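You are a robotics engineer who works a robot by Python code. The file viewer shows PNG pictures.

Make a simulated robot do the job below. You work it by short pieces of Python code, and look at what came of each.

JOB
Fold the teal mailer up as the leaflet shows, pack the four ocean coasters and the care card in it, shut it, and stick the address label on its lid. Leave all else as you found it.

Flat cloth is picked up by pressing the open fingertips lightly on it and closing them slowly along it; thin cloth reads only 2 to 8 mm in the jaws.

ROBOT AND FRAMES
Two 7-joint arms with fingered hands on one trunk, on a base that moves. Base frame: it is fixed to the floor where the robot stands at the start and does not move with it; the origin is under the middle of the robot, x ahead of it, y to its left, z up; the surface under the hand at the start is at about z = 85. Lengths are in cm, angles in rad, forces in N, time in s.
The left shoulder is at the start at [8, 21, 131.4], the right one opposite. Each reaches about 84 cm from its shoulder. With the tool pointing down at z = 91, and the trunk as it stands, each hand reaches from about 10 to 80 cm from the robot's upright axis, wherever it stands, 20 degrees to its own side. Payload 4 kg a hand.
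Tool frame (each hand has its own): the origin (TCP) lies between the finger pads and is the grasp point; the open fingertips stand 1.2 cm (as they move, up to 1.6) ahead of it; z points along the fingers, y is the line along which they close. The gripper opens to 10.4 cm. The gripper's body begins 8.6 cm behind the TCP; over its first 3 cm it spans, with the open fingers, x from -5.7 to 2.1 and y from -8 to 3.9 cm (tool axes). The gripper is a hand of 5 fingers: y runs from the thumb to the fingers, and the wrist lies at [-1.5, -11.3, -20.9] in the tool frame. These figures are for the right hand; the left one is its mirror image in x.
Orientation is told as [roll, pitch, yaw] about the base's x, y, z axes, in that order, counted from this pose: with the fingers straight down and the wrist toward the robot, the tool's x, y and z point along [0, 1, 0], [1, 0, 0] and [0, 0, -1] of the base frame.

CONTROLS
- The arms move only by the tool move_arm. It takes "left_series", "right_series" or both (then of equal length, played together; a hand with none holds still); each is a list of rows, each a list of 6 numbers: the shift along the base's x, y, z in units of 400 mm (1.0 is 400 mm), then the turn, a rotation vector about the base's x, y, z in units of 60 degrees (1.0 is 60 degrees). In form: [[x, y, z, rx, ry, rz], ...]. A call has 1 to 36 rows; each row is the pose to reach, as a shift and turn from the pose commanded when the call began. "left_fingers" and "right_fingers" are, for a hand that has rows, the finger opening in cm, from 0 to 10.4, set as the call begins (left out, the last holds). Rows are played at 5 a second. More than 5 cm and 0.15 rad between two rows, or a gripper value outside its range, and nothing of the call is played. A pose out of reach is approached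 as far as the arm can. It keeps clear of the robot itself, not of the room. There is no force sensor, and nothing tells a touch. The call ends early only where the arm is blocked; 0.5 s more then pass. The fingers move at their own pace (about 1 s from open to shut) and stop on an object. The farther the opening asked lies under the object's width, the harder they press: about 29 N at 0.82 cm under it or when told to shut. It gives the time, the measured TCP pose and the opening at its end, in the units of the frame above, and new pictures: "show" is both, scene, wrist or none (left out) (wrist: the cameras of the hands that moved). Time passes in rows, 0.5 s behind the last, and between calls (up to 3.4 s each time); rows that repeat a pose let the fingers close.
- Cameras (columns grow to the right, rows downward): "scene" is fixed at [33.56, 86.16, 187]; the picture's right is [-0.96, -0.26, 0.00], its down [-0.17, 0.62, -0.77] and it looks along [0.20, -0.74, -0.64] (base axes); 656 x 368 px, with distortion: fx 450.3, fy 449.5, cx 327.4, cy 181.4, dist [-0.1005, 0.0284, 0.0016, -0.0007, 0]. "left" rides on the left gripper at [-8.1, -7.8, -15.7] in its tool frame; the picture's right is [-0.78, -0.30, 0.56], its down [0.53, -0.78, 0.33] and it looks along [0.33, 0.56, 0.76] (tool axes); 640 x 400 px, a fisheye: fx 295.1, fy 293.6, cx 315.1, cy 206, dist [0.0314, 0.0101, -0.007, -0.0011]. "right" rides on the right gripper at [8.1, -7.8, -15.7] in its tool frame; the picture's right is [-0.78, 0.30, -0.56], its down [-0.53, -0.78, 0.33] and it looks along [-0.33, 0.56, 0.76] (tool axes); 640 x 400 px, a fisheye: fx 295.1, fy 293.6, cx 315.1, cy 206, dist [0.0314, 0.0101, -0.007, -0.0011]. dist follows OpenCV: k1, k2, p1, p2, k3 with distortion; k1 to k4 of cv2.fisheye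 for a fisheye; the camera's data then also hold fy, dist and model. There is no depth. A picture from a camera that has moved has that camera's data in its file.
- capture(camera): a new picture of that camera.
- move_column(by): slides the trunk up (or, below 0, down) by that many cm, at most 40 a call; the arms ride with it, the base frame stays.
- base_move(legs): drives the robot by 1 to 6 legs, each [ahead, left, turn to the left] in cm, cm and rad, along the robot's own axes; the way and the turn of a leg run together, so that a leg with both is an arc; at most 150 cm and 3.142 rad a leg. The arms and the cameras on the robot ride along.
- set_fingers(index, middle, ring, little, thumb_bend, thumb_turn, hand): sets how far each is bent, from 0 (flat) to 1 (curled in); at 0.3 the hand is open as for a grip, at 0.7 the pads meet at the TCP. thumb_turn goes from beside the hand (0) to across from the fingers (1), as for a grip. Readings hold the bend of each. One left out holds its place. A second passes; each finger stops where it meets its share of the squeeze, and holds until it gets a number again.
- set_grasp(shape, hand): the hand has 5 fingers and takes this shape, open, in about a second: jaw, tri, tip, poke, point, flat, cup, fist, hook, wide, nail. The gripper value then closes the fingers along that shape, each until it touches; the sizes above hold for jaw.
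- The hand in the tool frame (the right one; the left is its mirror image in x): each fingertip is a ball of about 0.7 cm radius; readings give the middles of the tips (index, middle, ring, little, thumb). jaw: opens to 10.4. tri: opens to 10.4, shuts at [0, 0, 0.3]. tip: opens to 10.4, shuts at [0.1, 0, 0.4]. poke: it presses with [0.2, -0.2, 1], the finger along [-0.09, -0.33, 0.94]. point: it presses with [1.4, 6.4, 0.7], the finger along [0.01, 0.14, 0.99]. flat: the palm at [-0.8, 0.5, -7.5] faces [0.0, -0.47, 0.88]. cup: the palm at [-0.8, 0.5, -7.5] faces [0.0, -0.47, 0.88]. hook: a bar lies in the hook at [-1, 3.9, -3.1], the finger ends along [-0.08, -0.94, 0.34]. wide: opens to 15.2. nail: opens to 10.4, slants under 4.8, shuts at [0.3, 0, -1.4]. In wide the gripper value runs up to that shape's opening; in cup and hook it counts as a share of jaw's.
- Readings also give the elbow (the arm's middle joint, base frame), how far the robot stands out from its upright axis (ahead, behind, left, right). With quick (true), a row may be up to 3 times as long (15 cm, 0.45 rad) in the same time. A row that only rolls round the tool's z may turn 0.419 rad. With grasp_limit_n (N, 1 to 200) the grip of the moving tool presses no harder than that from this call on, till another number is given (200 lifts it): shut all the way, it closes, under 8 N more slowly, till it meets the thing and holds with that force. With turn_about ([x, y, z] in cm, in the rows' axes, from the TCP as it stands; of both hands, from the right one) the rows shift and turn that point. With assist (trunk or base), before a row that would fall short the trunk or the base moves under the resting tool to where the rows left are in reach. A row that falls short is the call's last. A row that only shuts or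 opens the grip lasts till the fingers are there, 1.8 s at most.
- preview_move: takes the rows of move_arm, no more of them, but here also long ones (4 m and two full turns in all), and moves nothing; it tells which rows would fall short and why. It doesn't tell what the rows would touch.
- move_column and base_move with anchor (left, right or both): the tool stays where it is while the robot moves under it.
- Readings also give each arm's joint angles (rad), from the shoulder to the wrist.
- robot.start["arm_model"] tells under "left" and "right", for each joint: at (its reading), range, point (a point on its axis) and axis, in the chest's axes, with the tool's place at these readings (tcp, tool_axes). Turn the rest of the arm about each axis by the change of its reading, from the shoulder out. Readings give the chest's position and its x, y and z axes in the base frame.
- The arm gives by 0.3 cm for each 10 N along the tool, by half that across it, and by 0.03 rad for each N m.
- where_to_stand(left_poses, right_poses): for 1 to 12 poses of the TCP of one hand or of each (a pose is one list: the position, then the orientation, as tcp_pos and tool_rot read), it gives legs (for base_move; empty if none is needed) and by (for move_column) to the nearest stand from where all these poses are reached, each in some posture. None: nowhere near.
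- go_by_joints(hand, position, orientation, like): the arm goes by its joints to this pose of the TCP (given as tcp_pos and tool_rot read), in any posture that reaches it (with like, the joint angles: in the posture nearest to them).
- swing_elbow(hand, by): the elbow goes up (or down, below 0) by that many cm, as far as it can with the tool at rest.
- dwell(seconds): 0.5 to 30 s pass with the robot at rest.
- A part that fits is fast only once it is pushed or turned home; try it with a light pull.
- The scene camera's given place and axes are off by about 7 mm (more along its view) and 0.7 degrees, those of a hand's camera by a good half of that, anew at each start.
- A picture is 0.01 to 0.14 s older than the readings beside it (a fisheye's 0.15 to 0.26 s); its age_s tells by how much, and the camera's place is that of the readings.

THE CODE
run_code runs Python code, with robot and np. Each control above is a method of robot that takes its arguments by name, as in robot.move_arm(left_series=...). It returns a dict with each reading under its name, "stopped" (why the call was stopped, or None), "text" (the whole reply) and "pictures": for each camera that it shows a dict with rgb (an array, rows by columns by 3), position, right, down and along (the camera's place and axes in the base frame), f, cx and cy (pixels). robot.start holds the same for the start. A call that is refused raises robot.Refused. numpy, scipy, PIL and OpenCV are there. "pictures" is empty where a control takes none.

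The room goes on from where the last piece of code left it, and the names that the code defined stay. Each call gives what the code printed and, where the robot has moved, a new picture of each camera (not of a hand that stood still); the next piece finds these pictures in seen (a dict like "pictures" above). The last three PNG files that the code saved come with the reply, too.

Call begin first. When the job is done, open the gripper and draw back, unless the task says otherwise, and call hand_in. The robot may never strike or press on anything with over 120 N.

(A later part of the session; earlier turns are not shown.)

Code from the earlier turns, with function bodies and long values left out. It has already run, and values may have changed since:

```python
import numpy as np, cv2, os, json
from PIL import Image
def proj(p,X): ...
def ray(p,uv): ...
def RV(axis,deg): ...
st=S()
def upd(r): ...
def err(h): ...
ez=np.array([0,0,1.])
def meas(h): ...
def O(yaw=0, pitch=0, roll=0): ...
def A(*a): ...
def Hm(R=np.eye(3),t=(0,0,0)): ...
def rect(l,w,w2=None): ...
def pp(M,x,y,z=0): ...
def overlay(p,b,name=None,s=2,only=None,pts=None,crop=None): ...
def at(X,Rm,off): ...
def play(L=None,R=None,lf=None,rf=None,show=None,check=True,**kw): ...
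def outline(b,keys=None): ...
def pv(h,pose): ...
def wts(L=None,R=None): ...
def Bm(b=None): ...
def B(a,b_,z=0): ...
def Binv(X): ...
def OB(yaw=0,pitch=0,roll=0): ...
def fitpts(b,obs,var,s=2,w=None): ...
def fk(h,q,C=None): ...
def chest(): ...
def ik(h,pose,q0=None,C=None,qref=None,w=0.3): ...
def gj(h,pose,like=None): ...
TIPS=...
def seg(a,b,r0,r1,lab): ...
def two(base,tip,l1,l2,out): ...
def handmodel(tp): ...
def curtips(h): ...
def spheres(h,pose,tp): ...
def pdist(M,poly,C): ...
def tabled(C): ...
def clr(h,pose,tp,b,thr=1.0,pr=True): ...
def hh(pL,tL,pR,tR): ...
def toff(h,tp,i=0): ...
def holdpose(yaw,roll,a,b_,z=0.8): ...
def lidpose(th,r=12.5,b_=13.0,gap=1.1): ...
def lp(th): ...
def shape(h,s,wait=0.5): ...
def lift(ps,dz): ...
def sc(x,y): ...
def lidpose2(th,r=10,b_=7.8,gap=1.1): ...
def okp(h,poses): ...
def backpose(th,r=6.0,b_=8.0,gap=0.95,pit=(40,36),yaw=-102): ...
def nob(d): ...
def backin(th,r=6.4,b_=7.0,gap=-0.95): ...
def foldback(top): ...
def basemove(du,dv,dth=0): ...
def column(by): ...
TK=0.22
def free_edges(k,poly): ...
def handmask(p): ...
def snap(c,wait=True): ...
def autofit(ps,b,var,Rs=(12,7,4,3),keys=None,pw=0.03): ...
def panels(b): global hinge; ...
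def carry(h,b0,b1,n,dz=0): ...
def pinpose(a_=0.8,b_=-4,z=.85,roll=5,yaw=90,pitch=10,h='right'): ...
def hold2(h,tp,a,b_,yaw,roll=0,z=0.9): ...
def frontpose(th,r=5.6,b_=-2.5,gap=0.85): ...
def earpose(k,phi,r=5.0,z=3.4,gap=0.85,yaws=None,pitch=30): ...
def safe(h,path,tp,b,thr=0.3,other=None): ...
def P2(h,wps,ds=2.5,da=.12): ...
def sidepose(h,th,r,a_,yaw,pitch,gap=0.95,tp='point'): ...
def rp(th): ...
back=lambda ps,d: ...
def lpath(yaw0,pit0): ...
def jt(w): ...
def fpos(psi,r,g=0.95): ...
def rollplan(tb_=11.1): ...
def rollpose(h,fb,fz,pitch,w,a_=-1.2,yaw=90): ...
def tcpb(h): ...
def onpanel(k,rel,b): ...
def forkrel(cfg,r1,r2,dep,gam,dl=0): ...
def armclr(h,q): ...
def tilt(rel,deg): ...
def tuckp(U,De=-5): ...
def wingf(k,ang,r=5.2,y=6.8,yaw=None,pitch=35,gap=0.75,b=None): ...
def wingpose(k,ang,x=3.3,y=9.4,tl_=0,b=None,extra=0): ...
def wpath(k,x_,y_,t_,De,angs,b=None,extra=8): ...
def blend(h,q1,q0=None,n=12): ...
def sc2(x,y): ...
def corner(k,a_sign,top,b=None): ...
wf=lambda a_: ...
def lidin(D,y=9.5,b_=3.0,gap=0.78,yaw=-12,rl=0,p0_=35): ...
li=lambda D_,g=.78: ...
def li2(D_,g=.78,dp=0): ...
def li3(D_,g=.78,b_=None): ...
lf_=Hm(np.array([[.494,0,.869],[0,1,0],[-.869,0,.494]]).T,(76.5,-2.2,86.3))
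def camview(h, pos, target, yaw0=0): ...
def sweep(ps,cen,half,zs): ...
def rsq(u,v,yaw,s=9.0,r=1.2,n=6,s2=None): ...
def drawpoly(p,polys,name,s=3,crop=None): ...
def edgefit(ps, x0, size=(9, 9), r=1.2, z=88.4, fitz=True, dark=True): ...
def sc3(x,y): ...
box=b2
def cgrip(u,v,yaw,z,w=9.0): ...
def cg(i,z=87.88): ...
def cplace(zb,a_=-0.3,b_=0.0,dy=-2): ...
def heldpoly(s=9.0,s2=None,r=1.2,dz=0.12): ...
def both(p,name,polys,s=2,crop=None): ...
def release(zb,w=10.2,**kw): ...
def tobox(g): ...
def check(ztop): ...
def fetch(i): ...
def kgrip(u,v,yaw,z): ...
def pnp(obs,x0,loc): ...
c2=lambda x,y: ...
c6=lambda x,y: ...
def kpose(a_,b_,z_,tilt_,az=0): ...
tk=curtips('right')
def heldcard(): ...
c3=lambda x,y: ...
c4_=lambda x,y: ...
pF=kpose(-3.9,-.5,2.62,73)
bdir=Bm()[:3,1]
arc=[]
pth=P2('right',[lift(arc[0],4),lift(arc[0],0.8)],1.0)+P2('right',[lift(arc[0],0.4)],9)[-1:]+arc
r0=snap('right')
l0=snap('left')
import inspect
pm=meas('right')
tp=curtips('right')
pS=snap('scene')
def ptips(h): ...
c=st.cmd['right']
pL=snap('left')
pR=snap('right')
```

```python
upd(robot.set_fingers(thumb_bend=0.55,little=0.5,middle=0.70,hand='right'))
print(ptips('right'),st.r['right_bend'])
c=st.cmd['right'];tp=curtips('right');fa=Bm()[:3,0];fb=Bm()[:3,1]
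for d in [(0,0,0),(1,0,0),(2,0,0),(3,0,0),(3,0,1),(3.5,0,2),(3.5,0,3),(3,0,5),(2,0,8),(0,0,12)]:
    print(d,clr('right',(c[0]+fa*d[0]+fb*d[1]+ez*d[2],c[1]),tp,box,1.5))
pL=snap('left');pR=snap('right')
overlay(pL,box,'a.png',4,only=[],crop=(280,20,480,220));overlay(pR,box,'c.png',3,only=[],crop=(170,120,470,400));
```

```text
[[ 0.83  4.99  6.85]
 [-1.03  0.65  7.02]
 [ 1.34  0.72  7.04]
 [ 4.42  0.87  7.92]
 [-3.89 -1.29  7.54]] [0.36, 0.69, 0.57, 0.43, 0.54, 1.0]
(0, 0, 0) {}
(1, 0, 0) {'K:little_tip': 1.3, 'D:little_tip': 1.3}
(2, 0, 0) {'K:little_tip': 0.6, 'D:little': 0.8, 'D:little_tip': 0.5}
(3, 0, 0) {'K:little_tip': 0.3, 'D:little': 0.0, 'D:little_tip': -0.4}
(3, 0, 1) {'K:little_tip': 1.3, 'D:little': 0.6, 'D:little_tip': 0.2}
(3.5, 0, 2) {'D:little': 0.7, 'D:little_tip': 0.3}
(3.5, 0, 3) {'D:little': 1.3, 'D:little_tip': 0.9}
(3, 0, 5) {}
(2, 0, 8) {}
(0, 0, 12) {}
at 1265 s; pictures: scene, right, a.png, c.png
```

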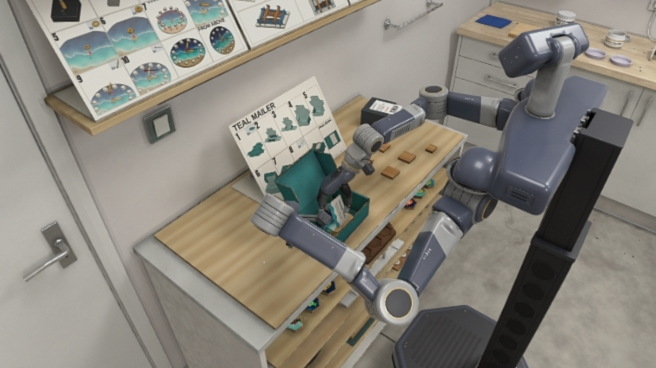

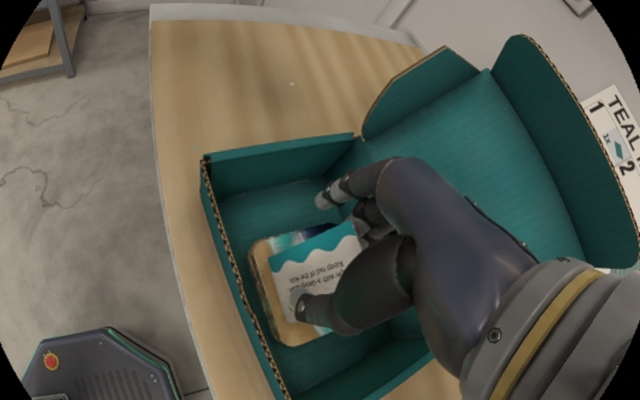

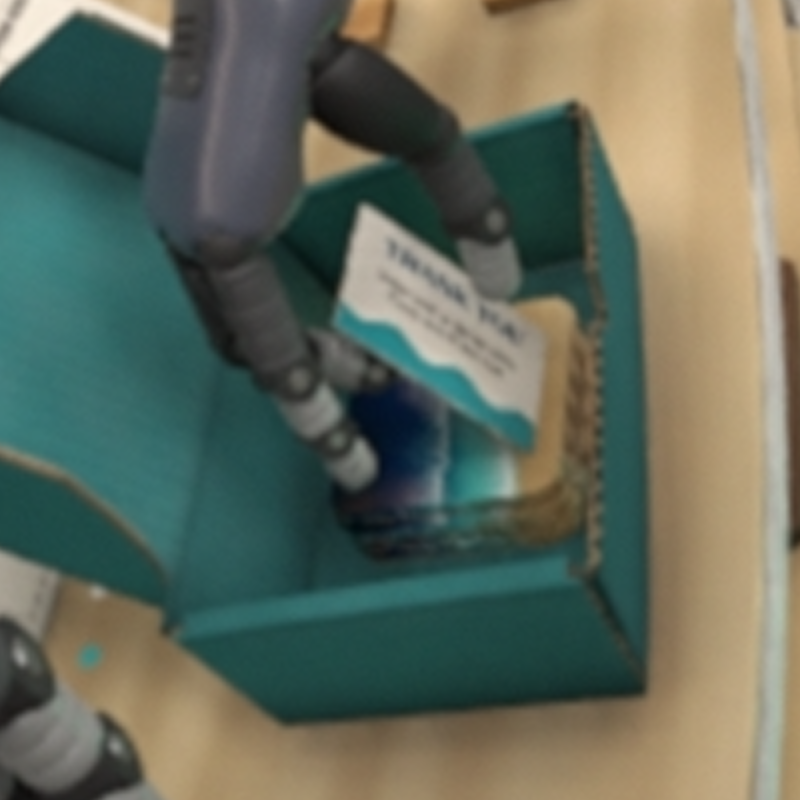

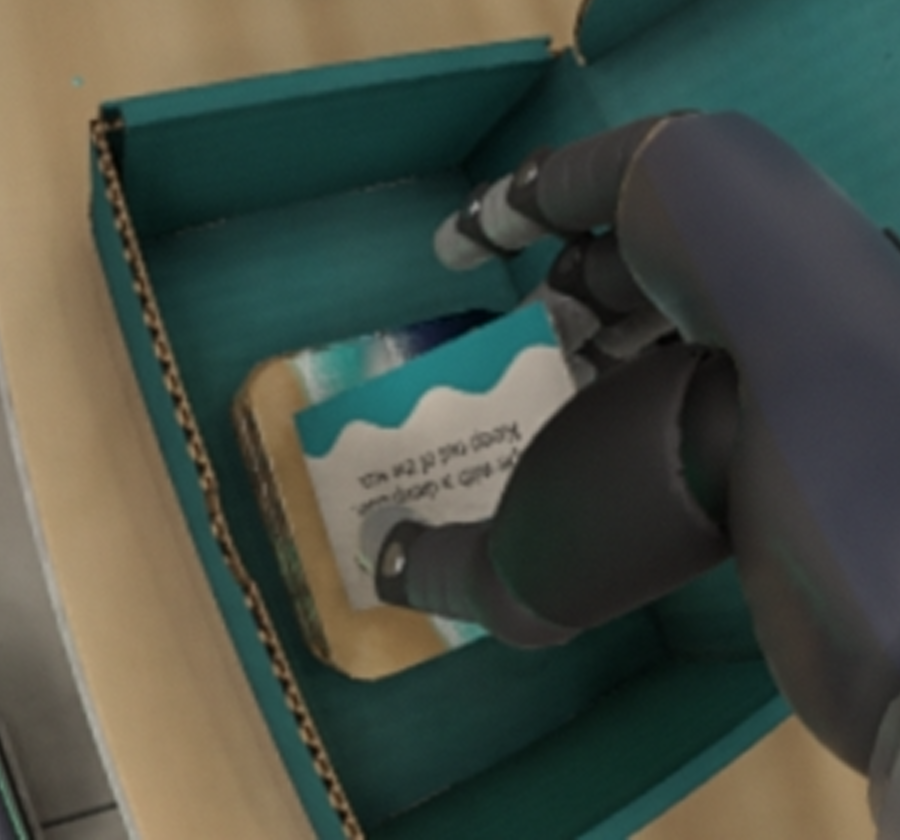

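```python
upd(robot.set_fingers(little=0.62,hand='right'));upd(robot.dwell(seconds=1.5))
print(ptips('right'),st.r['right_bend'])
tp=curtips('right')
W_=[(c[0]+fa*d[0]+fb*d[1]+ez*d[2],c[1]) for d in [(1.5,-.3,-.2),(3,-.5,0),(3.8,-.5,1.0)]]
for w_ in W_: print(clr('right',w_,tp,box,1.5))
path=safe('right',P2('right',W_,0.5),tp,box,0.2)
play(R=path)
print(ptips('right'))
pL=snap('left');pR=snap('right')
overlay(pL,box,'a.png',4,only=[],crop=(280,20,480,220));overlay(pR,box,'c.png',3,only=[],crop=(170,120,470,400));
```

```text
[[ 0.83  4.99  6.85]
 [-1.03  0.65  7.02]
 [ 1.34  0.72  7.04]
 [ 2.87 -0.43  7.62]
 [-3.89 -1.29  7.54]] [0.36, 0.69, 0.57, 0.56, 0.55, 1.0]
{}
{'K:little': 1.3, 'K:little_tip': 0.8, 'D:little': 0.8, 'D:little_tip': 0.8}
{'K:little_tip': 1.1, 'D:ring_tip': 1.5, 'D:little': 0.7, 'D:ring': 1.4, 'D:little_tip': 0.7}
[[ 4.62  4.55  7.91]
 [ 2.76  0.21  8.07]
 [ 5.13  0.28  8.1 ]
 [ 6.67 -0.86  8.68]
 [-0.09 -1.73  8.6 ]]
at 1271 s; pictures: scene, right, a.png, c.png
```

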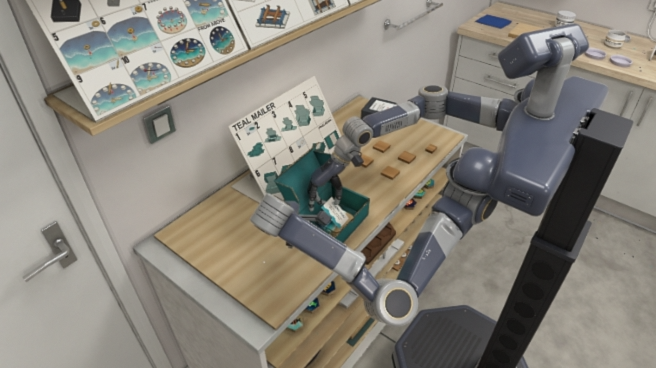

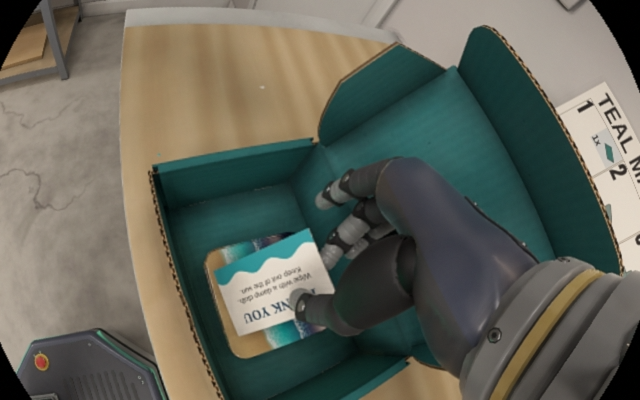

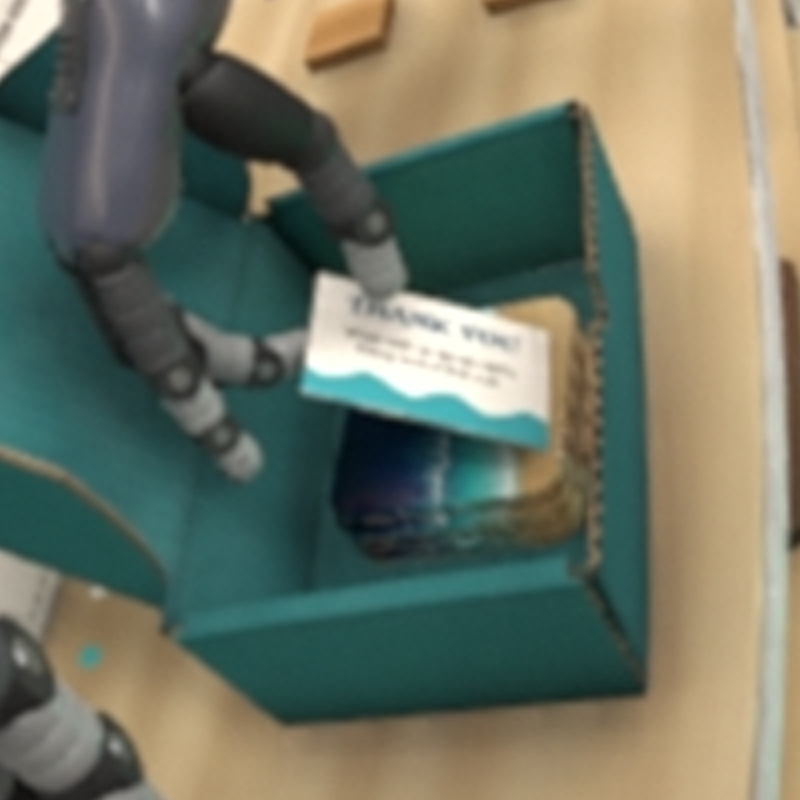

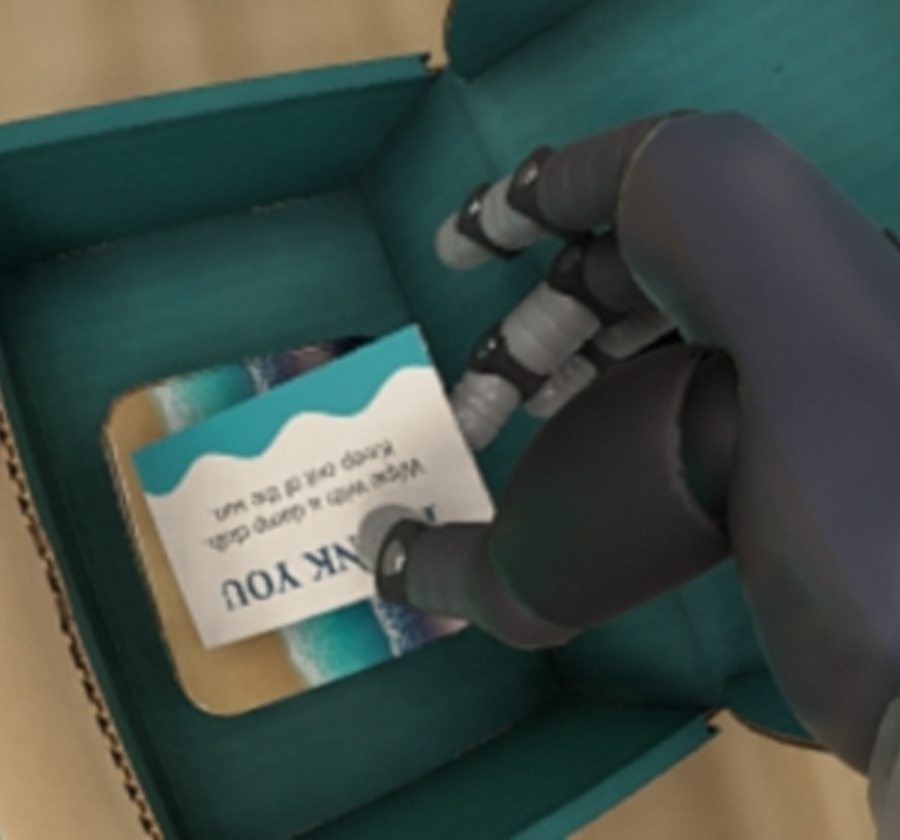

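```python
tp=curtips('right')
W_=[(c[0]+fa*d[0]+fb*d[1]+ez*d[2],c[1]) for d in [(4.3,-.5,1.8),(4.6,-.5,3.0)]]
for w_ in W_: print(clr('right',w_,tp,box,1.5))
path=safe('right',P2('right',W_,0.5),tp,box,0.2)
play(R=path)
W_=[(c[0]+fa*d[0]+fb*d[1]+ez*d[2],c[1]) for d in [(3,-.5,5),(-1,-1,8)]]
path=safe('right',P2('right',W_,2),tp,box,0.2)
play(R=path)
pL=snap('left');pR=snap('right')
overlay(pL,box,'a.png',4,only=[],crop=(280,20,480,220));overlay(pR,box,'c.png',3,only=[],crop=(170,120,470,400));
```

```text
{'D:ring_tip': 1.5, 'D:little': 0.7, 'D:ring': 1.5, 'D:little_tip': 0.7}
{'D:little': 1.2, 'D:little_tip': 1.1}
at 1276 s; pictures: scene, right, a.png, c.png
```

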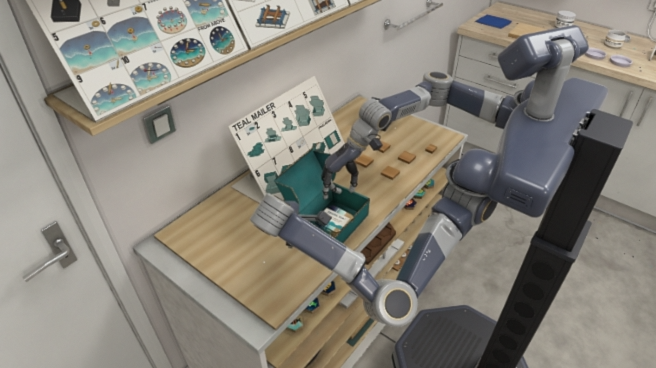

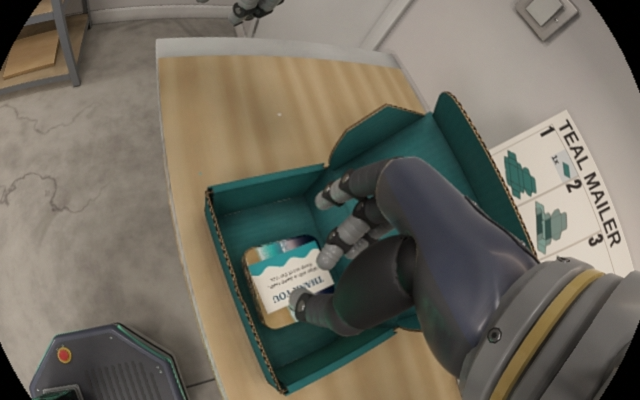

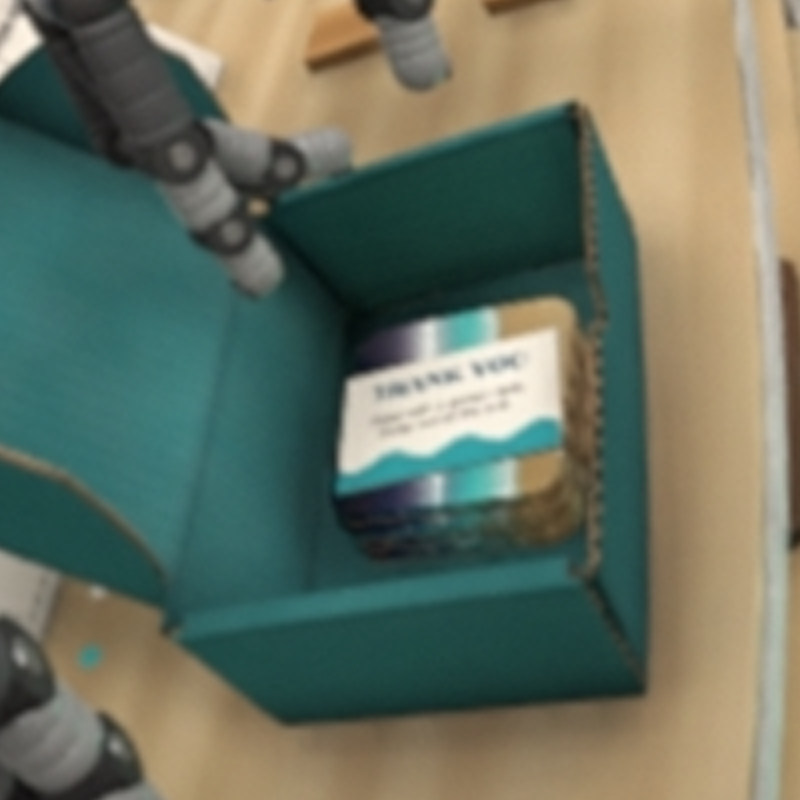

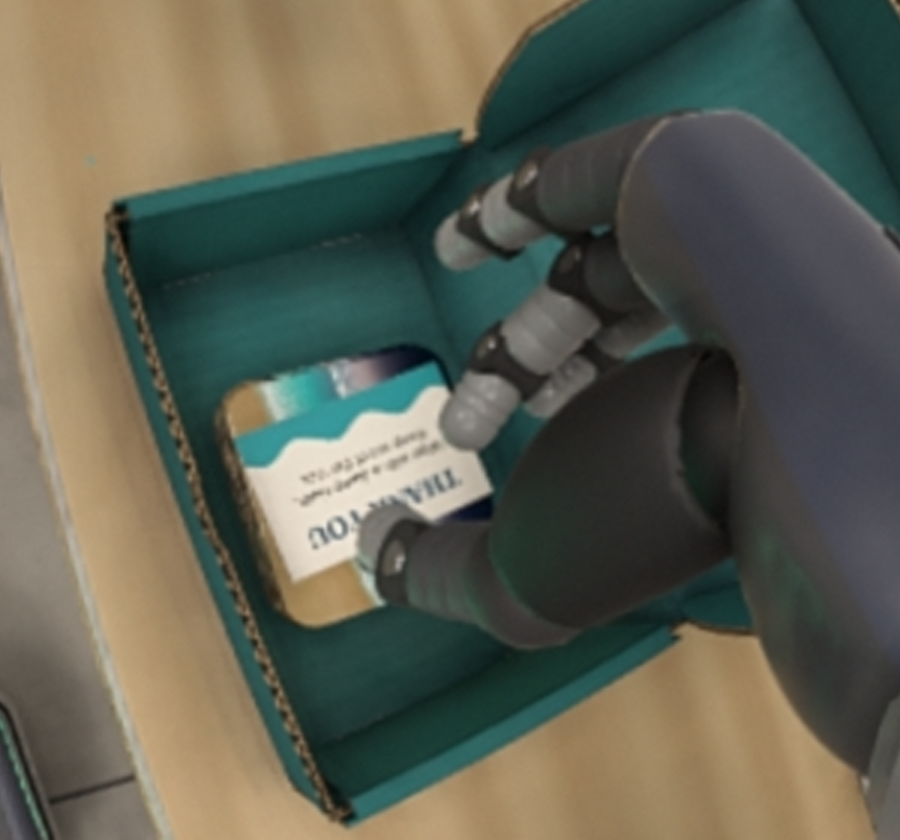

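```python
c=st.cmd['right']
path=safe('right',P2('right',[(c[0]+A(-3,-8,5),c[1]),(A(52,-8,110),O(30,10))],3),curtips('right'),box,0.5)
play(R=path,grasp_limit_n=30)
shape('right','jaw')
print(st.r['right_joint angles'],st.r['left_joint angles'])
```

```text
[0.532, 1.789, -1.307, 2.059, 1.169, -1.285, 1.105] [1.422, 1.25, -0.89, 1.323, 1.742, -1.792, -1.031]
at 1280 s; pictures: scene, right
```

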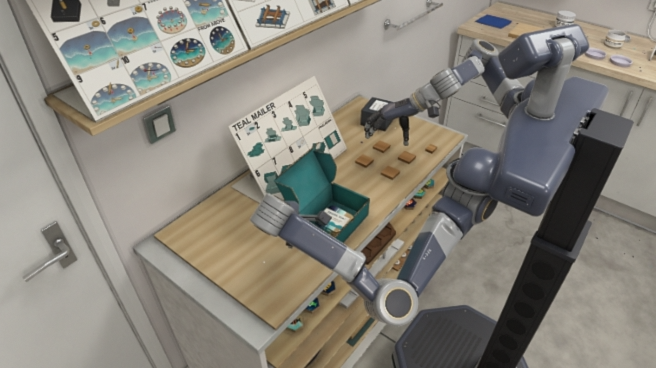

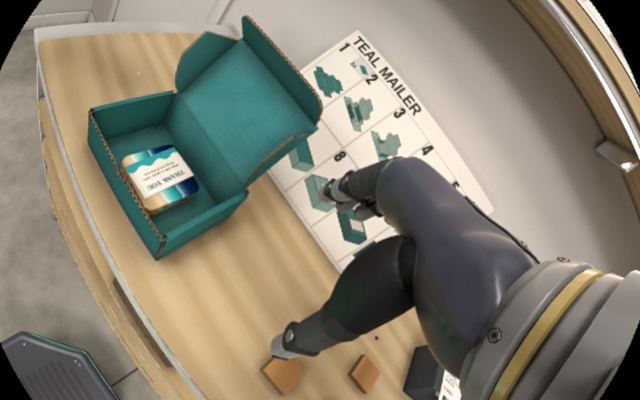

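```python
pR=snap('right');pm=meas('right')
camrel={k:pm[1].T@(pR[k]-(pm[0] if k=='position' else 0)) for k in('position','right','down','along')}
print(camrel, pR.keys())
def vcam(pose,h='right'):
    q=dict(pR)
    for k in camrel:
        v=camrel[k].copy()
        q[k]=pose[1]@v+(pose[0] if k=='position' else 0)
    return q
tg=pp(lf_,5.5,-11,0);print(tg)
best=[]
for yaw in (-50,-35,-20,0,15):
  for pit in (-10,5,20):
    for d in (20,24):
      for px in ((250,110),(200,150),(320,90),(200,220)):
        o=O(yaw,pit);q=vcam((A(0,0,0),o));r_=ray(q,px);r_=r_[1] if isinstance(r_,tuple) else r_
        pos=tg-r_/np.linalg.norm(r_)*d-q['position']
        ps=(pos,o)
        if clr('right',ps,'jaw',box,3.5): continue
        inc=np.degrees(np.arccos(abs(r_@lf_[:3,2])/np.linalg.norm(r_)))
        best.append((round(inc),yaw,pit,d,px,pos.round(0)))
for b_ in sorted(best,key=lambda x:x[0])[:15]: print(b_)
```

```text
{'position': array([  8.38,  -7.97, -16.11]), 'right': array([-0.78,  0.3 , -0.56]), 'down': array([-0.54, -0.78,  0.33]), 'along': array([-0.33,  0.56,  0.76])} dict_keys(['position', 'right', 'down', 'along', 'f', 'cx', 'cy', 'fy', 'dist', 'model', 'age_s', 'rgb', 'cam', 'tool', 'hands'])
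[ 79.22 -13.2   91.08]
(14, -20, 20, 24, (200, 150), array([ 70., -21.,  93.]))
(18, -20, 5, 24, (250, 110), array([ 68., -19.,  91.]))
(24, -20, 5, 24, (200, 150), array([ 71., -21.,  95.]))
(25, -35, 20, 24, (200, 150), array([ 68., -18.,  93.]))
(29, -35, 5, 24, (250, 110), array([ 67., -16.,  91.]))
(29, -20, -10, 24, (250, 110), array([ 68., -19.,  94.]))
(30, -35, 5, 24, (200, 150), array([ 69., -19.,  95.]))
(35, -35, -10, 24, (250, 110), array([ 67., -16.,  94.]))
(35, -35, 20, 24, (200, 220), array([ 73., -18.,  97.]))
(38, -50, 5, 20, (200, 150), array([ 70., -18.,  92.]))
(38, -50, 5, 24, (200, 150), array([ 68., -16.,  95.]))
(40, -35, -10, 24, (200, 150), array([ 70., -19.,  96.]))
(42, -50, -10, 24, (250, 110), array([ 67., -13.,  94.]))
(44, -50, -10, 20, (200, 150), array([ 70., -18.,  92.]))
(44, -50, -10, 24, (200, 150), array([ 69., -17.,  96.]))
at 1283 s; pictures: scene
```

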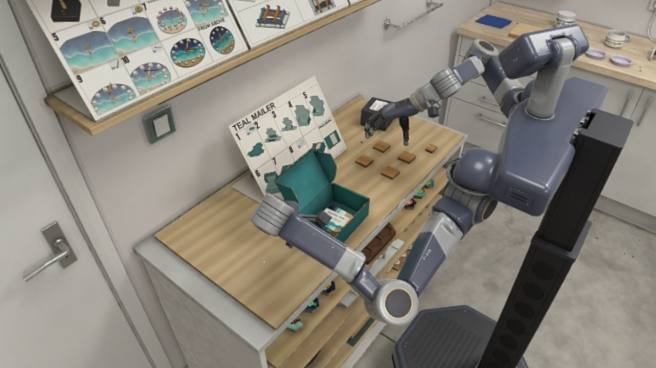

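```python
goal=(A(69,-21,95.5),O(-20,10))
path=safe('right',P2('right',[(A(60,-18,105),O(0,10)),goal],3.5),'jaw',box,2.5)
print(okp('right',path))
play(R=path)
pF=snap('right')
def rectl(p,xr,yr,s=40,name=None):
    xs=np.arange(xr[1],xr[0],-1/s);ys=np.arange(yr[1],yr[0],-1/s);X,Y=np.meshgrid(xs,ys,indexing='ij')
    Pw=lf_[:3,3]+X[...,None]*lf_[:3,0]+Y[...,None]*lf_[:3,1]
    uv=proj(p,Pw.reshape(-1,3)).reshape(*X.shape,2).astype(np.float32)
    im=cv2.remap(np.ascontiguousarray(p['rgb']),uv[...,0],uv[...,1],cv2.INTER_CUBIC)
    if name: Image.fromarray(im).save(name)
    return im
rectl(pF,(-1,16),(-23,3),50,'a.png');overlay(pF,box,'c.png',2,only=[]);print(st.r['right_joint angles'])
```

```text
every row is in reach
[0.456, 1.536, -1.721, 1.581, 0.703, -1.391, 1.611]
at 1289 s; pictures: scene, right, a.png, c.png
```

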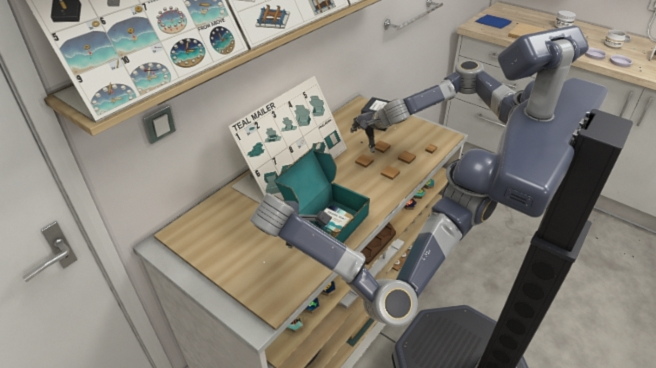

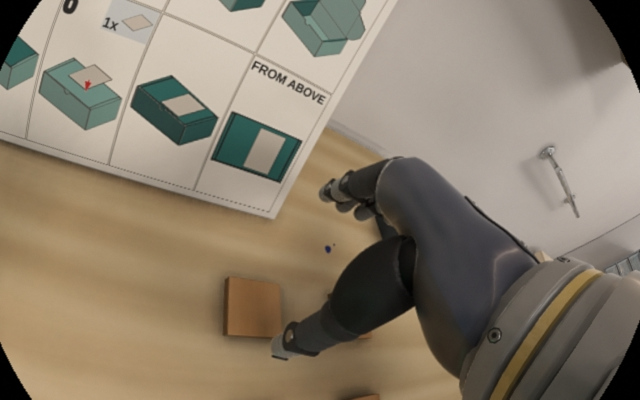

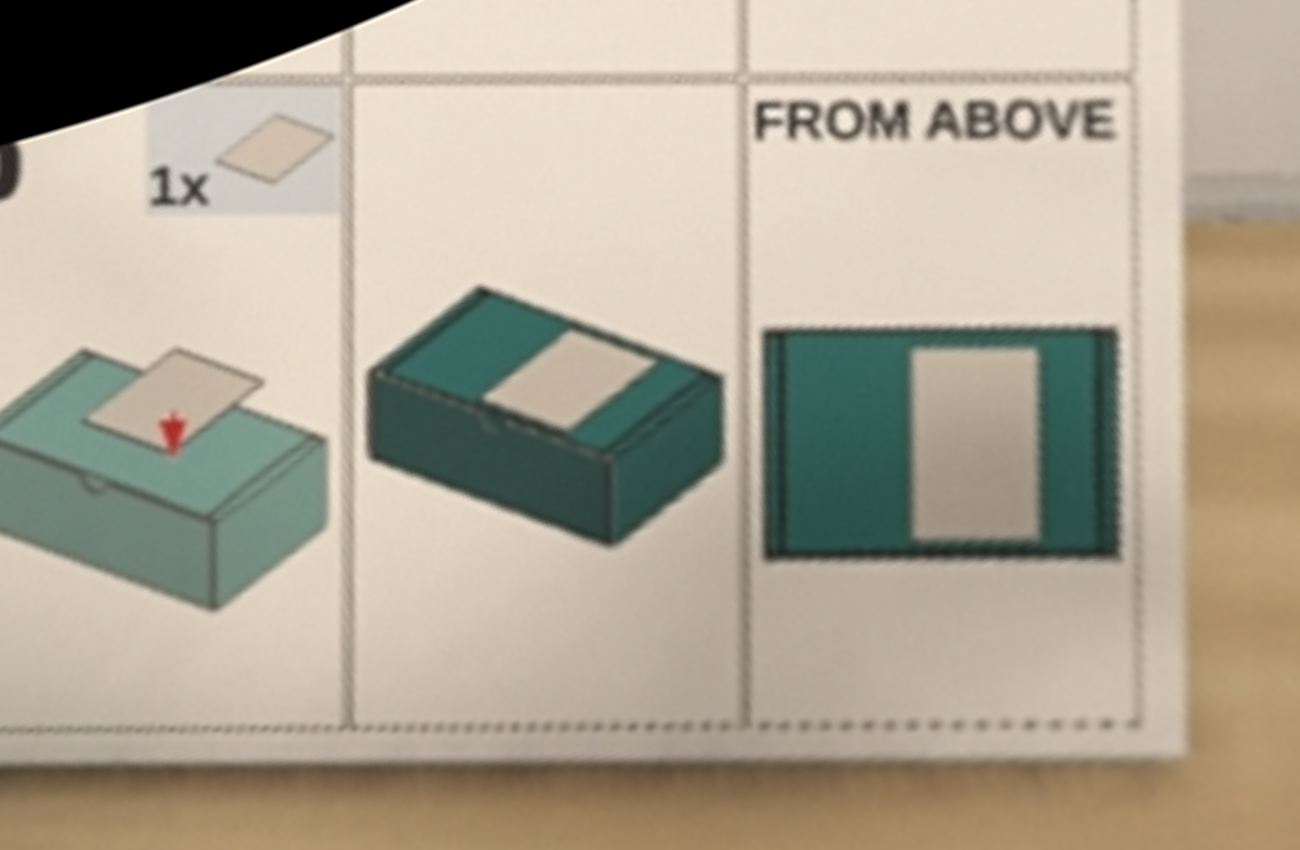

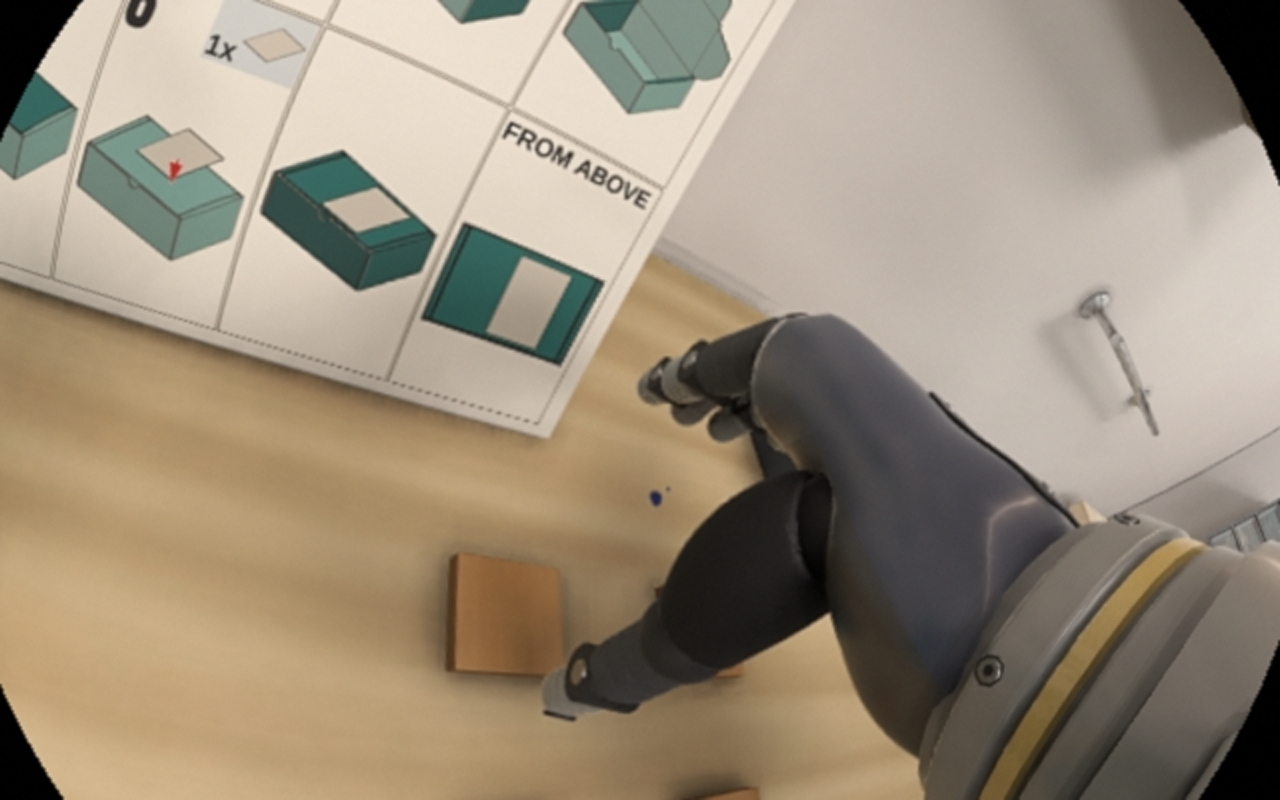

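```python
path=safe('right',P2('right',[(A(62,-18,104),O(0,10)),(A(58,-14,110),O(10,10))],3.5),'jaw',box,2.0)
play(R=path)
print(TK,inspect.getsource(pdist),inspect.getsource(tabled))
def mind(h,pose,tp,b,keys,lab=None):
    C,r,l=spheres(h,pose,tp);l=np.array(l);m=np.ones(len(l),bool) if lab is None else np.array([any(x.startswith(y) for y in lab) for x in l])
    Pn=panels(b);return min(float((pdist(*Pn[k],C[m])-r[m]).min()) for k in keys)
def lidpush(D,s=2.0,pit=0,b0=0.5,tp='jaw',bb=None,gap=0.0,yaw=0):
    bb={**(bb or box),'D':D};M=panels(bb)['D'][0];o=OB(yaw,pit)
    t=toff('right',tp,1);y_=b0*np.sign(M[:3,1]@Bm()[:3,1])
    lo,hi=0.5,4
    for _ in range(12):
        g=(lo+hi)/2;ps=at(pp(M,13-s,y_,-TK-g),o,t)
        if mind('right',ps,tp,bb,['D'],['index','middle','ring'])<gap: lo=g
        else: hi=g
    return ps,g
for D in (-28,-15,0,15,30,45,60):
    pit=np.interp(D,[-28,0,60],[-15,-5,5]);ps,g=lidpush(D,2.2,pit)
    print(D,pit,Binv(ps[0]).round(1),round(g,2),clr('right',ps,'jaw',{**box,'D':D},1.0))
print(chest().round(2),fk('right',st.r['right_joint angles'],chest())[2].round(1))
```

```text
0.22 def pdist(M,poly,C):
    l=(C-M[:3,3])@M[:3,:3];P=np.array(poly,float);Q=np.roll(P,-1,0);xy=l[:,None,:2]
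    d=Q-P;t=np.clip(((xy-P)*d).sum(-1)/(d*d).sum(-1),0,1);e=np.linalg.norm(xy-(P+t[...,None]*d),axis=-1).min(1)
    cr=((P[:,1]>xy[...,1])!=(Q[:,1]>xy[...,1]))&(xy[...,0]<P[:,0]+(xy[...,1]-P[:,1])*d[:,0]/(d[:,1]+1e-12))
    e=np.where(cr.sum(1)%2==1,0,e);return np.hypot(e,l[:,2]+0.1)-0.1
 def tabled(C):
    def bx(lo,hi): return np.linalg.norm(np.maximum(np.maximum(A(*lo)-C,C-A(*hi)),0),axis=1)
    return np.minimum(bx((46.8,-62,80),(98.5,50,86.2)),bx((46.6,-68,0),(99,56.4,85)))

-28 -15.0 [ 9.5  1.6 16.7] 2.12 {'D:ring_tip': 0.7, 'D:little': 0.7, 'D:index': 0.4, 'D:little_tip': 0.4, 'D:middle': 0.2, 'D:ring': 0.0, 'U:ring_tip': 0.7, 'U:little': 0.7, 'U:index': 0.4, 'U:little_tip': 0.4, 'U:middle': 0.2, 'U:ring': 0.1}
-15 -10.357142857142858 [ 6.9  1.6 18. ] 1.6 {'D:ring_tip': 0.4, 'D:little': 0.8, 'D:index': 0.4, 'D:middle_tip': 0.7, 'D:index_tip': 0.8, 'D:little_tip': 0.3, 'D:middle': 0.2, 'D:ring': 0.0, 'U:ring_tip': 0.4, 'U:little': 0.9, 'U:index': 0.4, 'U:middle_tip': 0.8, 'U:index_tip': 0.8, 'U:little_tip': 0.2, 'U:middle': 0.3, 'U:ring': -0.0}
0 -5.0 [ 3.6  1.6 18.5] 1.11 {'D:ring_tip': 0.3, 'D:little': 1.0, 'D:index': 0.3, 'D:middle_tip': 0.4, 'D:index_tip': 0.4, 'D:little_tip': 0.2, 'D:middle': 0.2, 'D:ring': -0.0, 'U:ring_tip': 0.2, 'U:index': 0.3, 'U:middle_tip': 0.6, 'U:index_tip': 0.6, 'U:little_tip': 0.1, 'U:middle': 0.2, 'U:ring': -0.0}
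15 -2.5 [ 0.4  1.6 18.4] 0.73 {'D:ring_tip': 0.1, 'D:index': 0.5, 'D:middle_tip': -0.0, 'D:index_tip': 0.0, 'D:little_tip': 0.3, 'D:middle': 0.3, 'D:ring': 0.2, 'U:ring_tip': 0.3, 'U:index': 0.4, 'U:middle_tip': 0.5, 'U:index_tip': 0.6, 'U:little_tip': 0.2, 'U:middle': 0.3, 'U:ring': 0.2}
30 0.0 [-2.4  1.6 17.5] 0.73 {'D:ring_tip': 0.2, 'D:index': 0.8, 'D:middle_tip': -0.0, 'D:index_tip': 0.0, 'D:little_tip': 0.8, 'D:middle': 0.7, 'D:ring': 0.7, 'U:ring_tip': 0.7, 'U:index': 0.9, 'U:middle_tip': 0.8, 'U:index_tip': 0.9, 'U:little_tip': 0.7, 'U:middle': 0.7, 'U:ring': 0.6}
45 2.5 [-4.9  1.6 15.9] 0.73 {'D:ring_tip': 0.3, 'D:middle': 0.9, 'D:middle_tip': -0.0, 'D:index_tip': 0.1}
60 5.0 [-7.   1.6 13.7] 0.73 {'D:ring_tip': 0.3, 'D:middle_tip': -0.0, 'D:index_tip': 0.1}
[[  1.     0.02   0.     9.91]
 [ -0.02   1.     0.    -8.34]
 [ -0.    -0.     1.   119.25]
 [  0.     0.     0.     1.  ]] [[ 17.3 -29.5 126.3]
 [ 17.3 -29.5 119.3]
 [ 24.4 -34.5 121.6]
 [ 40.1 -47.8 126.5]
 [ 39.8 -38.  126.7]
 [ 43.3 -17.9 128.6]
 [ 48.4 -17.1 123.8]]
at 1293 s; pictures: scene, right
```

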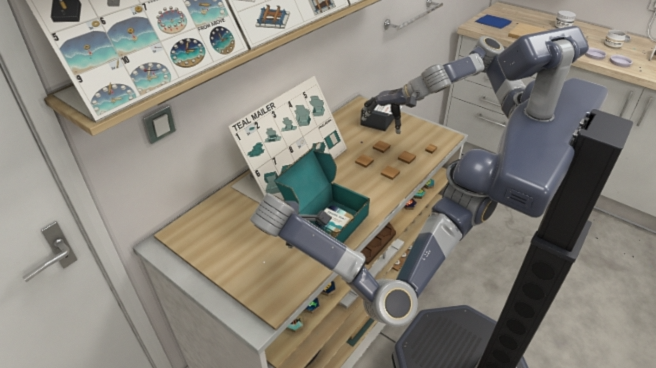

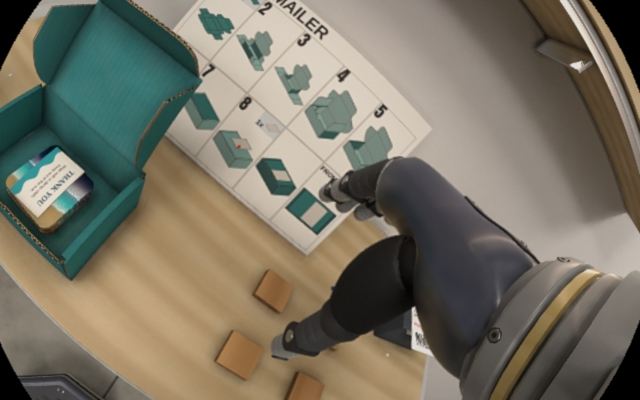

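```python
def tuckpose(D,U,r=3.3,w=5.4,b0=1.0,bb=None,gT=0.78,gF=0.75,tp=None):
    bb={**(bb or box),'D':D,'U':U};Pn=panels(bb);MU=Pn['U'][0];MD=Pn['D'][0];tp=jt(w) if tp is None else tp
    X=pp(MU,r,b0*np.sign(MU[:3,1]@Bm()[:3,1]),-TK-gT)
    lo,hi=-60,70
    for _ in range(16):
        pit=(lo+hi)/2;ps=at(X,OB(0,pit),tp[4]);f=ps[0]+ps[1]@tp[1]
        if -(f-MD[:3,3])@MD[:3,2]<TK+gF: lo=pit
        else: hi=pit
    return ps,pit,(f-MD[:3,3])@MD[:3,0]
for D,U in [(28,69),(40,69),(52,72),(58,85),(62,100),(68,102),(74,100)]:
    ps,pit,x=tuckpose(D,U);bb={**box,'D':D,'U':U}
    print(D,U,'pit',round(pit),'x',round(x,1),'tcp',Binv(ps[0]).round(1),'tucktip',Binv(pp(panels(bb)['U'][0],6.4,0,-TK)).round(2),clr('right',ps,jt(5.4),bb,0.6))
print('front rim',Binv(pp(panels(box)['F'][0],7.15,3,0)).round(2))
def Cb(u,v,z=119.25,hd=0): return Hm(RV(ez,hd),(u,v,z))
Rp=[lidpush(-28,2.2,-15)[0],lidpush(15,2.2,-2)[0],lidpush(60,2.2,5)[0],tuckpose(30,69)[0],tuckpose(64,100)[0],(tuckpose(64,100)[0][0]+A(0,0,-4),OB(0,35))]
for uv in [(9.7,-8),(4,10),(0,15),(0,25)]:
    print(uv)
    for ps in Rp:
        q,e,Pj=ik('right',ps,C=Cb(*uv),qref=[0.2,1.2,-1.3,1.5,1.2,-1,.8]);print('  ',q.round(2),round(e,2),Pj[3].round(0))
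```

```text
28 69 pit -36 x 9.0 tcp [ 2.   1.  17.8] tucktip [-4.09 -0.   18.74] {'D:ring_tip': 0.4, 'D:middle_tip': 0.0, 'D:index_tip': 0.0, 'U:thumb_tip': 0.0}
40 69 pit -24 x 9.0 tcp [-0.1  1.  16.5] tucktip [-6.3  -0.   16.11] {'D:ring_tip': 0.4, 'D:middle_tip': 0.0, 'D:index_tip': 0.0, 'U:thumb_tip': 0.0}
52 72 pit -11 x 8.9 tcp [-1.9  1.  14.6] tucktip [-7.77 -0.   12.78] {'D:ring_tip': 0.4, 'D:middle_tip': 0.0, 'D:index_tip': 0.0, 'U:thumb_tip': 0.0}
58 85 pit -1 x 8.4 tcp [-2.3  1.  13.1] tucktip [-7.35  0.   10.08] {'D:ring_tip': 0.4, 'D:middle_tip': 0.0, 'D:index_tip': 0.0, 'U:thumb_tip': 0.0}
62 100 pit 4 x 7.7 tcp [-2.1  1.  11.9] tucktip [-6.1  -0.    8.19] {'D:ring_tip': 0.4, 'D:middle_tip': 0.0, 'D:index_tip': 0.0, 'U:thumb_tip': 0.0}
68 102 pit 10 x 7.6 tcp [-2.5  1.  10.9] tucktip [-5.94 -0.    6.71] {'D:ring_tip': 0.4, 'D:middle_tip': 0.0, 'D:index_tip': 0.0, 'U:thumb_tip': 0.0}
74 100 pit 16 x 7.7 tcp [-3.   1.   9.9] tucktip [-6.07 -0.    5.37] {'D:ring_tip': 0.4, 'D:middle_tip': 0.0, 'D:index_tip': 0.0, 'U:thumb_tip': 0.0}
front rim [-6.82 -3.    6.95]
(9.7, -8)
   [-0.74  1.68 -1.38  0.04  1.13 -1.38  0.75] 1.87 [ 41. -10. 122.]
   [-0.46  1.65 -1.44  0.98  0.97 -1.6   1.34] 0.0 [ 45. -18. 121.]
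   [-0.47  1.52 -1.48  1.31  0.77 -1.73  1.64] 0.0 [ 45. -17. 118.]
   [-0.73  1.7  -1.27  0.04  1.24 -1.66  0.73] 1.25 [ 41. -10. 123.]
   [-0.42  1.48 -1.51  1.22  0.71 -1.61  1.57] 0.0 [ 45. -19. 116.]
   [-0.5   1.25 -1.7   1.29  0.08 -1.72  1.84] 0.0 [ 43. -17. 110.]
(4, 10)
   [-0.11  1.63 -1.36  0.68  1.18 -1.46  0.73] 0.0 [ 42. -10. 121.]
   [ 0.13  1.61 -1.38  1.43  1.01 -1.56  1.2 ] 0.0 [ 41. -17. 120.]
   [ 0.17  1.45 -1.45  1.8   0.74 -1.68  1.48] 0.0 [ 41. -18. 115.]
   [-0.1   1.63 -1.29  0.69  1.35 -1.75  0.73] 0.0 [ 42. -10. 121.]
   [ 0.19  1.39 -1.48  1.68  0.66 -1.55  1.39] 0.0 [ 40. -19. 114.]
   [ 0.23  1.07 -1.76  1.79 -0.21 -1.56  1.63] 0.01 [ 37. -19. 105.]
(0, 15)
   [-0.09  1.63 -1.33  0.51  1.2  -1.41  0.54] 0.01 [ 38.  -5. 121.]
   [ 0.25  1.6  -1.36  1.38  1.03 -1.48  1.05] 0.0 [ 36. -15. 120.]
   [ 0.35  1.43 -1.44  1.79  0.75 -1.57  1.32] 0.0 [ 35. -18. 115.]
   [-0.08  1.65 -1.28  0.52  1.33 -1.73  0.53] 0.01 [ 38.  -6. 121.]
   [ 0.35  1.38 -1.46  1.65  0.68 -1.43  1.24] 0.0 [ 35. -18. 114.]
   [ 0.45  1.01 -1.72  1.79 -0.25 -1.35  1.5 ] 0.01 [ 30. -19. 104.]
(0, 25)
   [ 0.19  1.61 -1.32  0.73  1.23 -1.43  0.48] 0.0 [ 37.  -4. 120.]
   [ 0.54  1.57 -1.32  1.52  1.07 -1.44  0.9 ] 0.0 [ 32. -13. 119.]
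   [ 0.7   1.39 -1.42  1.95  0.79 -1.47  1.14] 0.0 [ 29. -17. 114.]
   [ 0.2   1.63 -1.28  0.73  1.37 -1.75  0.46] 0.0 [ 37.  -4. 120.]
   [ 0.67  1.34 -1.45  1.79  0.72 -1.34  1.06] 0.0 [ 29. -16. 112.]
   [ 0.92  0.85 -1.75  1.94 -0.29 -1.07  1.25] 0.01 [ 20. -15. 100.]
at 1293 s; pictures: none, as the robot has not moved
```

```python
Cn=Cb(5,14)
R1=[(lidpush(D,2.2,np.interp(D,[-28,0,60],[-15,-5,5]))[0],{**box,'D':D}) for D in (-28,0,20,40,60)]
R2=[(tuckpose(D,U)[0],{**box,'D':D,'U':U}) for D,U in ((45,78),(62,100),(74,100))]
def search(X,RR,tpR,yaws,pits,rolls):
    out=[]
    for yw in yaws:
        for pt in pits:
            for rl in rolls:
                ps=at(X,OB(yw,pt,rl),toff('left','point'))
                C,r,l=spheres('left',ps,'point');l=np.array(l);m=l!='index_tip';dmin=9
                for rp,bb in RR:
                    for k,(M,poly) in panels(bb).items(): dmin=min(dmin,(pdist(M,poly,C[m])-r[m]).min())
                dl=(pdist(lf_,rect(30.6,21.2),C)-r).min();dt=(tabled(C)-r).min()
                dh=min(hh(ps,'point',rp,tpR)[0] for rp,_ in RR)
                if dmin<0.15 or dl<2 or dh<3: continue
                q,e,Pj=ik('left',ps,C=Cn,qref=[0,1.2,1.3*np.sign(st.r['left_joint angles'][2]),1.5,1.2,-1,-.8])
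                if e<.1: out.append((yw,pt,rl,round(dmin,2),round(dl,1),round(dt,1),dh,q.round(2),Pj[3].round(0)))
    return out
for o_ in search(B(-8.05,5,5.2),R1,'jaw',(-40,-60,-80),(0,20,35),(-25,0,25)): print(o_)
print()
for o_ in search(B(8.2,4,4.8),R2,jt(5.4),(-40,-60,-80),(0,20,35),(-40,-20,0,20)): print(o_)
```

```text
(-40, 20, 0, np.float64(0.5), np.float64(27.2), np.float64(4.7), 5.1, array([ 0.51, -0.19, -0.51,  2.19,  0.51, -1.23, -0.66]), array([ 6., 32., 90.]))
(-40, 20, 25, np.float64(0.86), np.float64(27.2), np.float64(4.7), 3.4, array([ 1.13,  0.77, -2.19,  2.26, -0.36, -1.21,  0.72]), array([21., 55., 99.]))
(-40, 35, -25, np.float64(0.33), np.float64(27.2), np.float64(2.3), 7.3, array([ 0.7 , -0.11, -0.41,  1.81,  1.24, -1.36, -1.  ]), array([ 8., 32., 90.]))
(-40, 35, 0, np.float64(0.77), np.float64(27.2), np.float64(4.1), 5.9, array([ 0.45, -0.38, -0.31,  2.08,  0.94, -0.95, -1.13]), array([ 1., 30., 92.]))
(-40, 35, 25, np.float64(1.12), np.float64(27.2), np.float64(4.1), 4.6, array([ 1.02,  0.97, -2.48,  2.14, -0.84, -1.21,  1.38]), array([ 25.,  58., 104.]))
(-60, 20, 0, np.float64(0.4), np.float64(27.2), np.float64(4.7), 5.9, array([ 0.83,  0.12, -0.74,  1.97,  0.92, -1.46, -0.88]), array([13., 37., 89.]))
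(-60, 20, 25, np.float64(0.92), np.float64(27.2), np.float64(4.7), 4.7, array([ 1.52,  0.73, -2.08,  2.2 ,  0.35, -0.71, -0.15]), array([12., 56., 97.]))
(-60, 35, 0, np.float64(0.59), np.float64(27.2), np.float64(3.6), 6.5, array([ 0.73, -0.06, -0.47,  1.86,  1.16, -1.37, -1.24]), array([10., 33., 89.]))
(-60, 35, 25, np.float64(1.09), np.float64(27.2), np.float64(3.6), 5.5, array([ 0.49, -0.39, -0.32,  2.07,  1.03, -0.93, -1.57]), array([ 1., 29., 92.]))
(-80, 0, 25, np.float64(0.17), np.float64(27.2), np.float64(4.7), 4.1, array([ 1.02,  0.94, -1.53,  2.06,  0.94, -1.13, -0.56]), array([ 24.,  57., 102.]))
(-80, 20, 25, np.float64(0.82), np.float64(27.2), np.float64(4.7), 5.5, array([ 0.79,  0.06, -0.66,  1.99,  0.94, -1.4 , -1.38]), array([12., 36., 89.]))
(-80, 35, 25, np.float64(0.96), np.float64(27.2), np.float64(3.3), 6.2, array([ 0.73, -0.06, -0.46,  1.84,  1.23, -1.34, -1.64]), array([10., 33., 89.]))
at 1293 s; pictures: none, as the robot has not moved
```

```python
Cn=Cb(4,9,121)
def search(X,RR,tpR,yaws,pits,rolls,tp='point',qref=[1.2,1.2,-1.0,1.4,1.6,-1.5,-.9]):
    out=[];why={}
    for yw in yaws:
        for pt in pits:
            for rl in rolls:
                ps=at(X,OB(yw,pt,rl),toff('left',tp))
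                C,r,l=spheres('left',ps,tp);l=np.array(l);m=l!='index_tip';dmin=9
                for rp,bb in RR:
                    for k,(M,poly) in panels(bb).items(): dmin=min(dmin,(pdist(M,poly,C[m])-r[m]).min())
                dl=(pdist(lf_,rect(30.6,21.2),C)-r).min();dt=(tabled(C)-r).min()
                dh=min(hh(ps,tp,rp,tpR)[0] for rp,_ in RR)
                if dmin<0.15 or dl<2 or dh<2.5:
                    k='box' if dmin<.15 else 'leaf' if dl<2 else 'hand';why[k]=why.get(k,0)+1;continue
                q,e,Pj=ik('left',ps,C=Cn,q0=qref,qref=qref)
                if e<.1: out.append((yw,pt,rl,float(round(dmin,2)),float(round(dl,1)),float(round(dt,1)),dh,q.round(2),Pj[3].round(0)))
                else: why['ik']=why.get('ik',0)+1
    print(why);return out
for tp_ in ('point','poke'):
    print(tp_)
    for o_ in search(B(8.25,6,4.8),R2,jt(5.4),(-40,-60,-80,-100),(0,20,40),(-40,-20,0,20),tp_): print(o_)
print()
for o_ in search(B(-8.05,5,5.2),R1,'jaw',(-40,-60,-80),(10,20),(0,20)): print(o_)
```

```text
point
{'box': 35, 'ik': 12}
(-100, 0, 0, 0.16, 9.5, 4.2, 7.3, array([ 0.15,  1.39, -1.  ,  0.11,  1.62, -1.58, -1.79]), array([ 40.,  36., 115.]))
poke
{'box': 37, 'ik': 11}

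{'box': 3}
(-40, 10, 0, 0.3, 27.2, 4.7, 4.6, array([ 1.5 ,  0.5 , -1.68,  2.14,  0.71, -1.21, -0.2 ]), array([11., 45., 95.]))
(-40, 10, 20, 0.61, 27.2, 4.7, 2.7, array([ 1.47,  0.55, -1.99,  2.26,  0.13, -1.18,  0.06]), array([12., 47., 96.]))
(-40, 20, 0, 0.5, 27.2, 4.7, 5.1, array([ 1.8 ,  0.59, -2.  ,  2.12,  0.81, -0.84, -0.31]), array([ 6., 47., 97.]))
(-40, 20, 20, 0.8, 27.2, 4.7, 3.7, array([ 0.82, -0.49, -0.69,  2.24,  0.32, -0.98, -1.1 ]), array([ 0., 20., 95.]))
(-60, 10, 20, 0.7, 27.2, 4.7, 4.1, array([ 1.5 ,  0.6 , -1.73,  2.13,  0.74, -1.07, -0.57]), array([11., 47., 96.]))
(-60, 20, 0, 0.4, 27.2, 4.7, 5.9, array([ 1.48,  0.57, -1.54,  1.87,  1.3 , -1.12, -0.85]), array([11., 46., 96.]))
(-60, 20, 20, 0.82, 27.2, 4.7, 4.9, array([ 1.74,  0.65, -1.97,  2.09,  0.91, -0.75, -0.73]), array([ 7., 48., 98.]))
(-80, 10, 20, 0.69, 27.2, 4.7, 5.0, array([ 1.3 ,  0.71, -1.47,  1.9 ,  1.23, -1.14, -1.05]), array([15., 49., 98.]))
(-80, 20, 20, 0.57, 27.1, 4.7, 5.6, array([ 1.44,  0.57, -1.5 ,  1.83,  1.38, -1.11, -1.29]), array([12., 46., 96.]))
at 1293 s; pictures: none, as the robot has not moved
```

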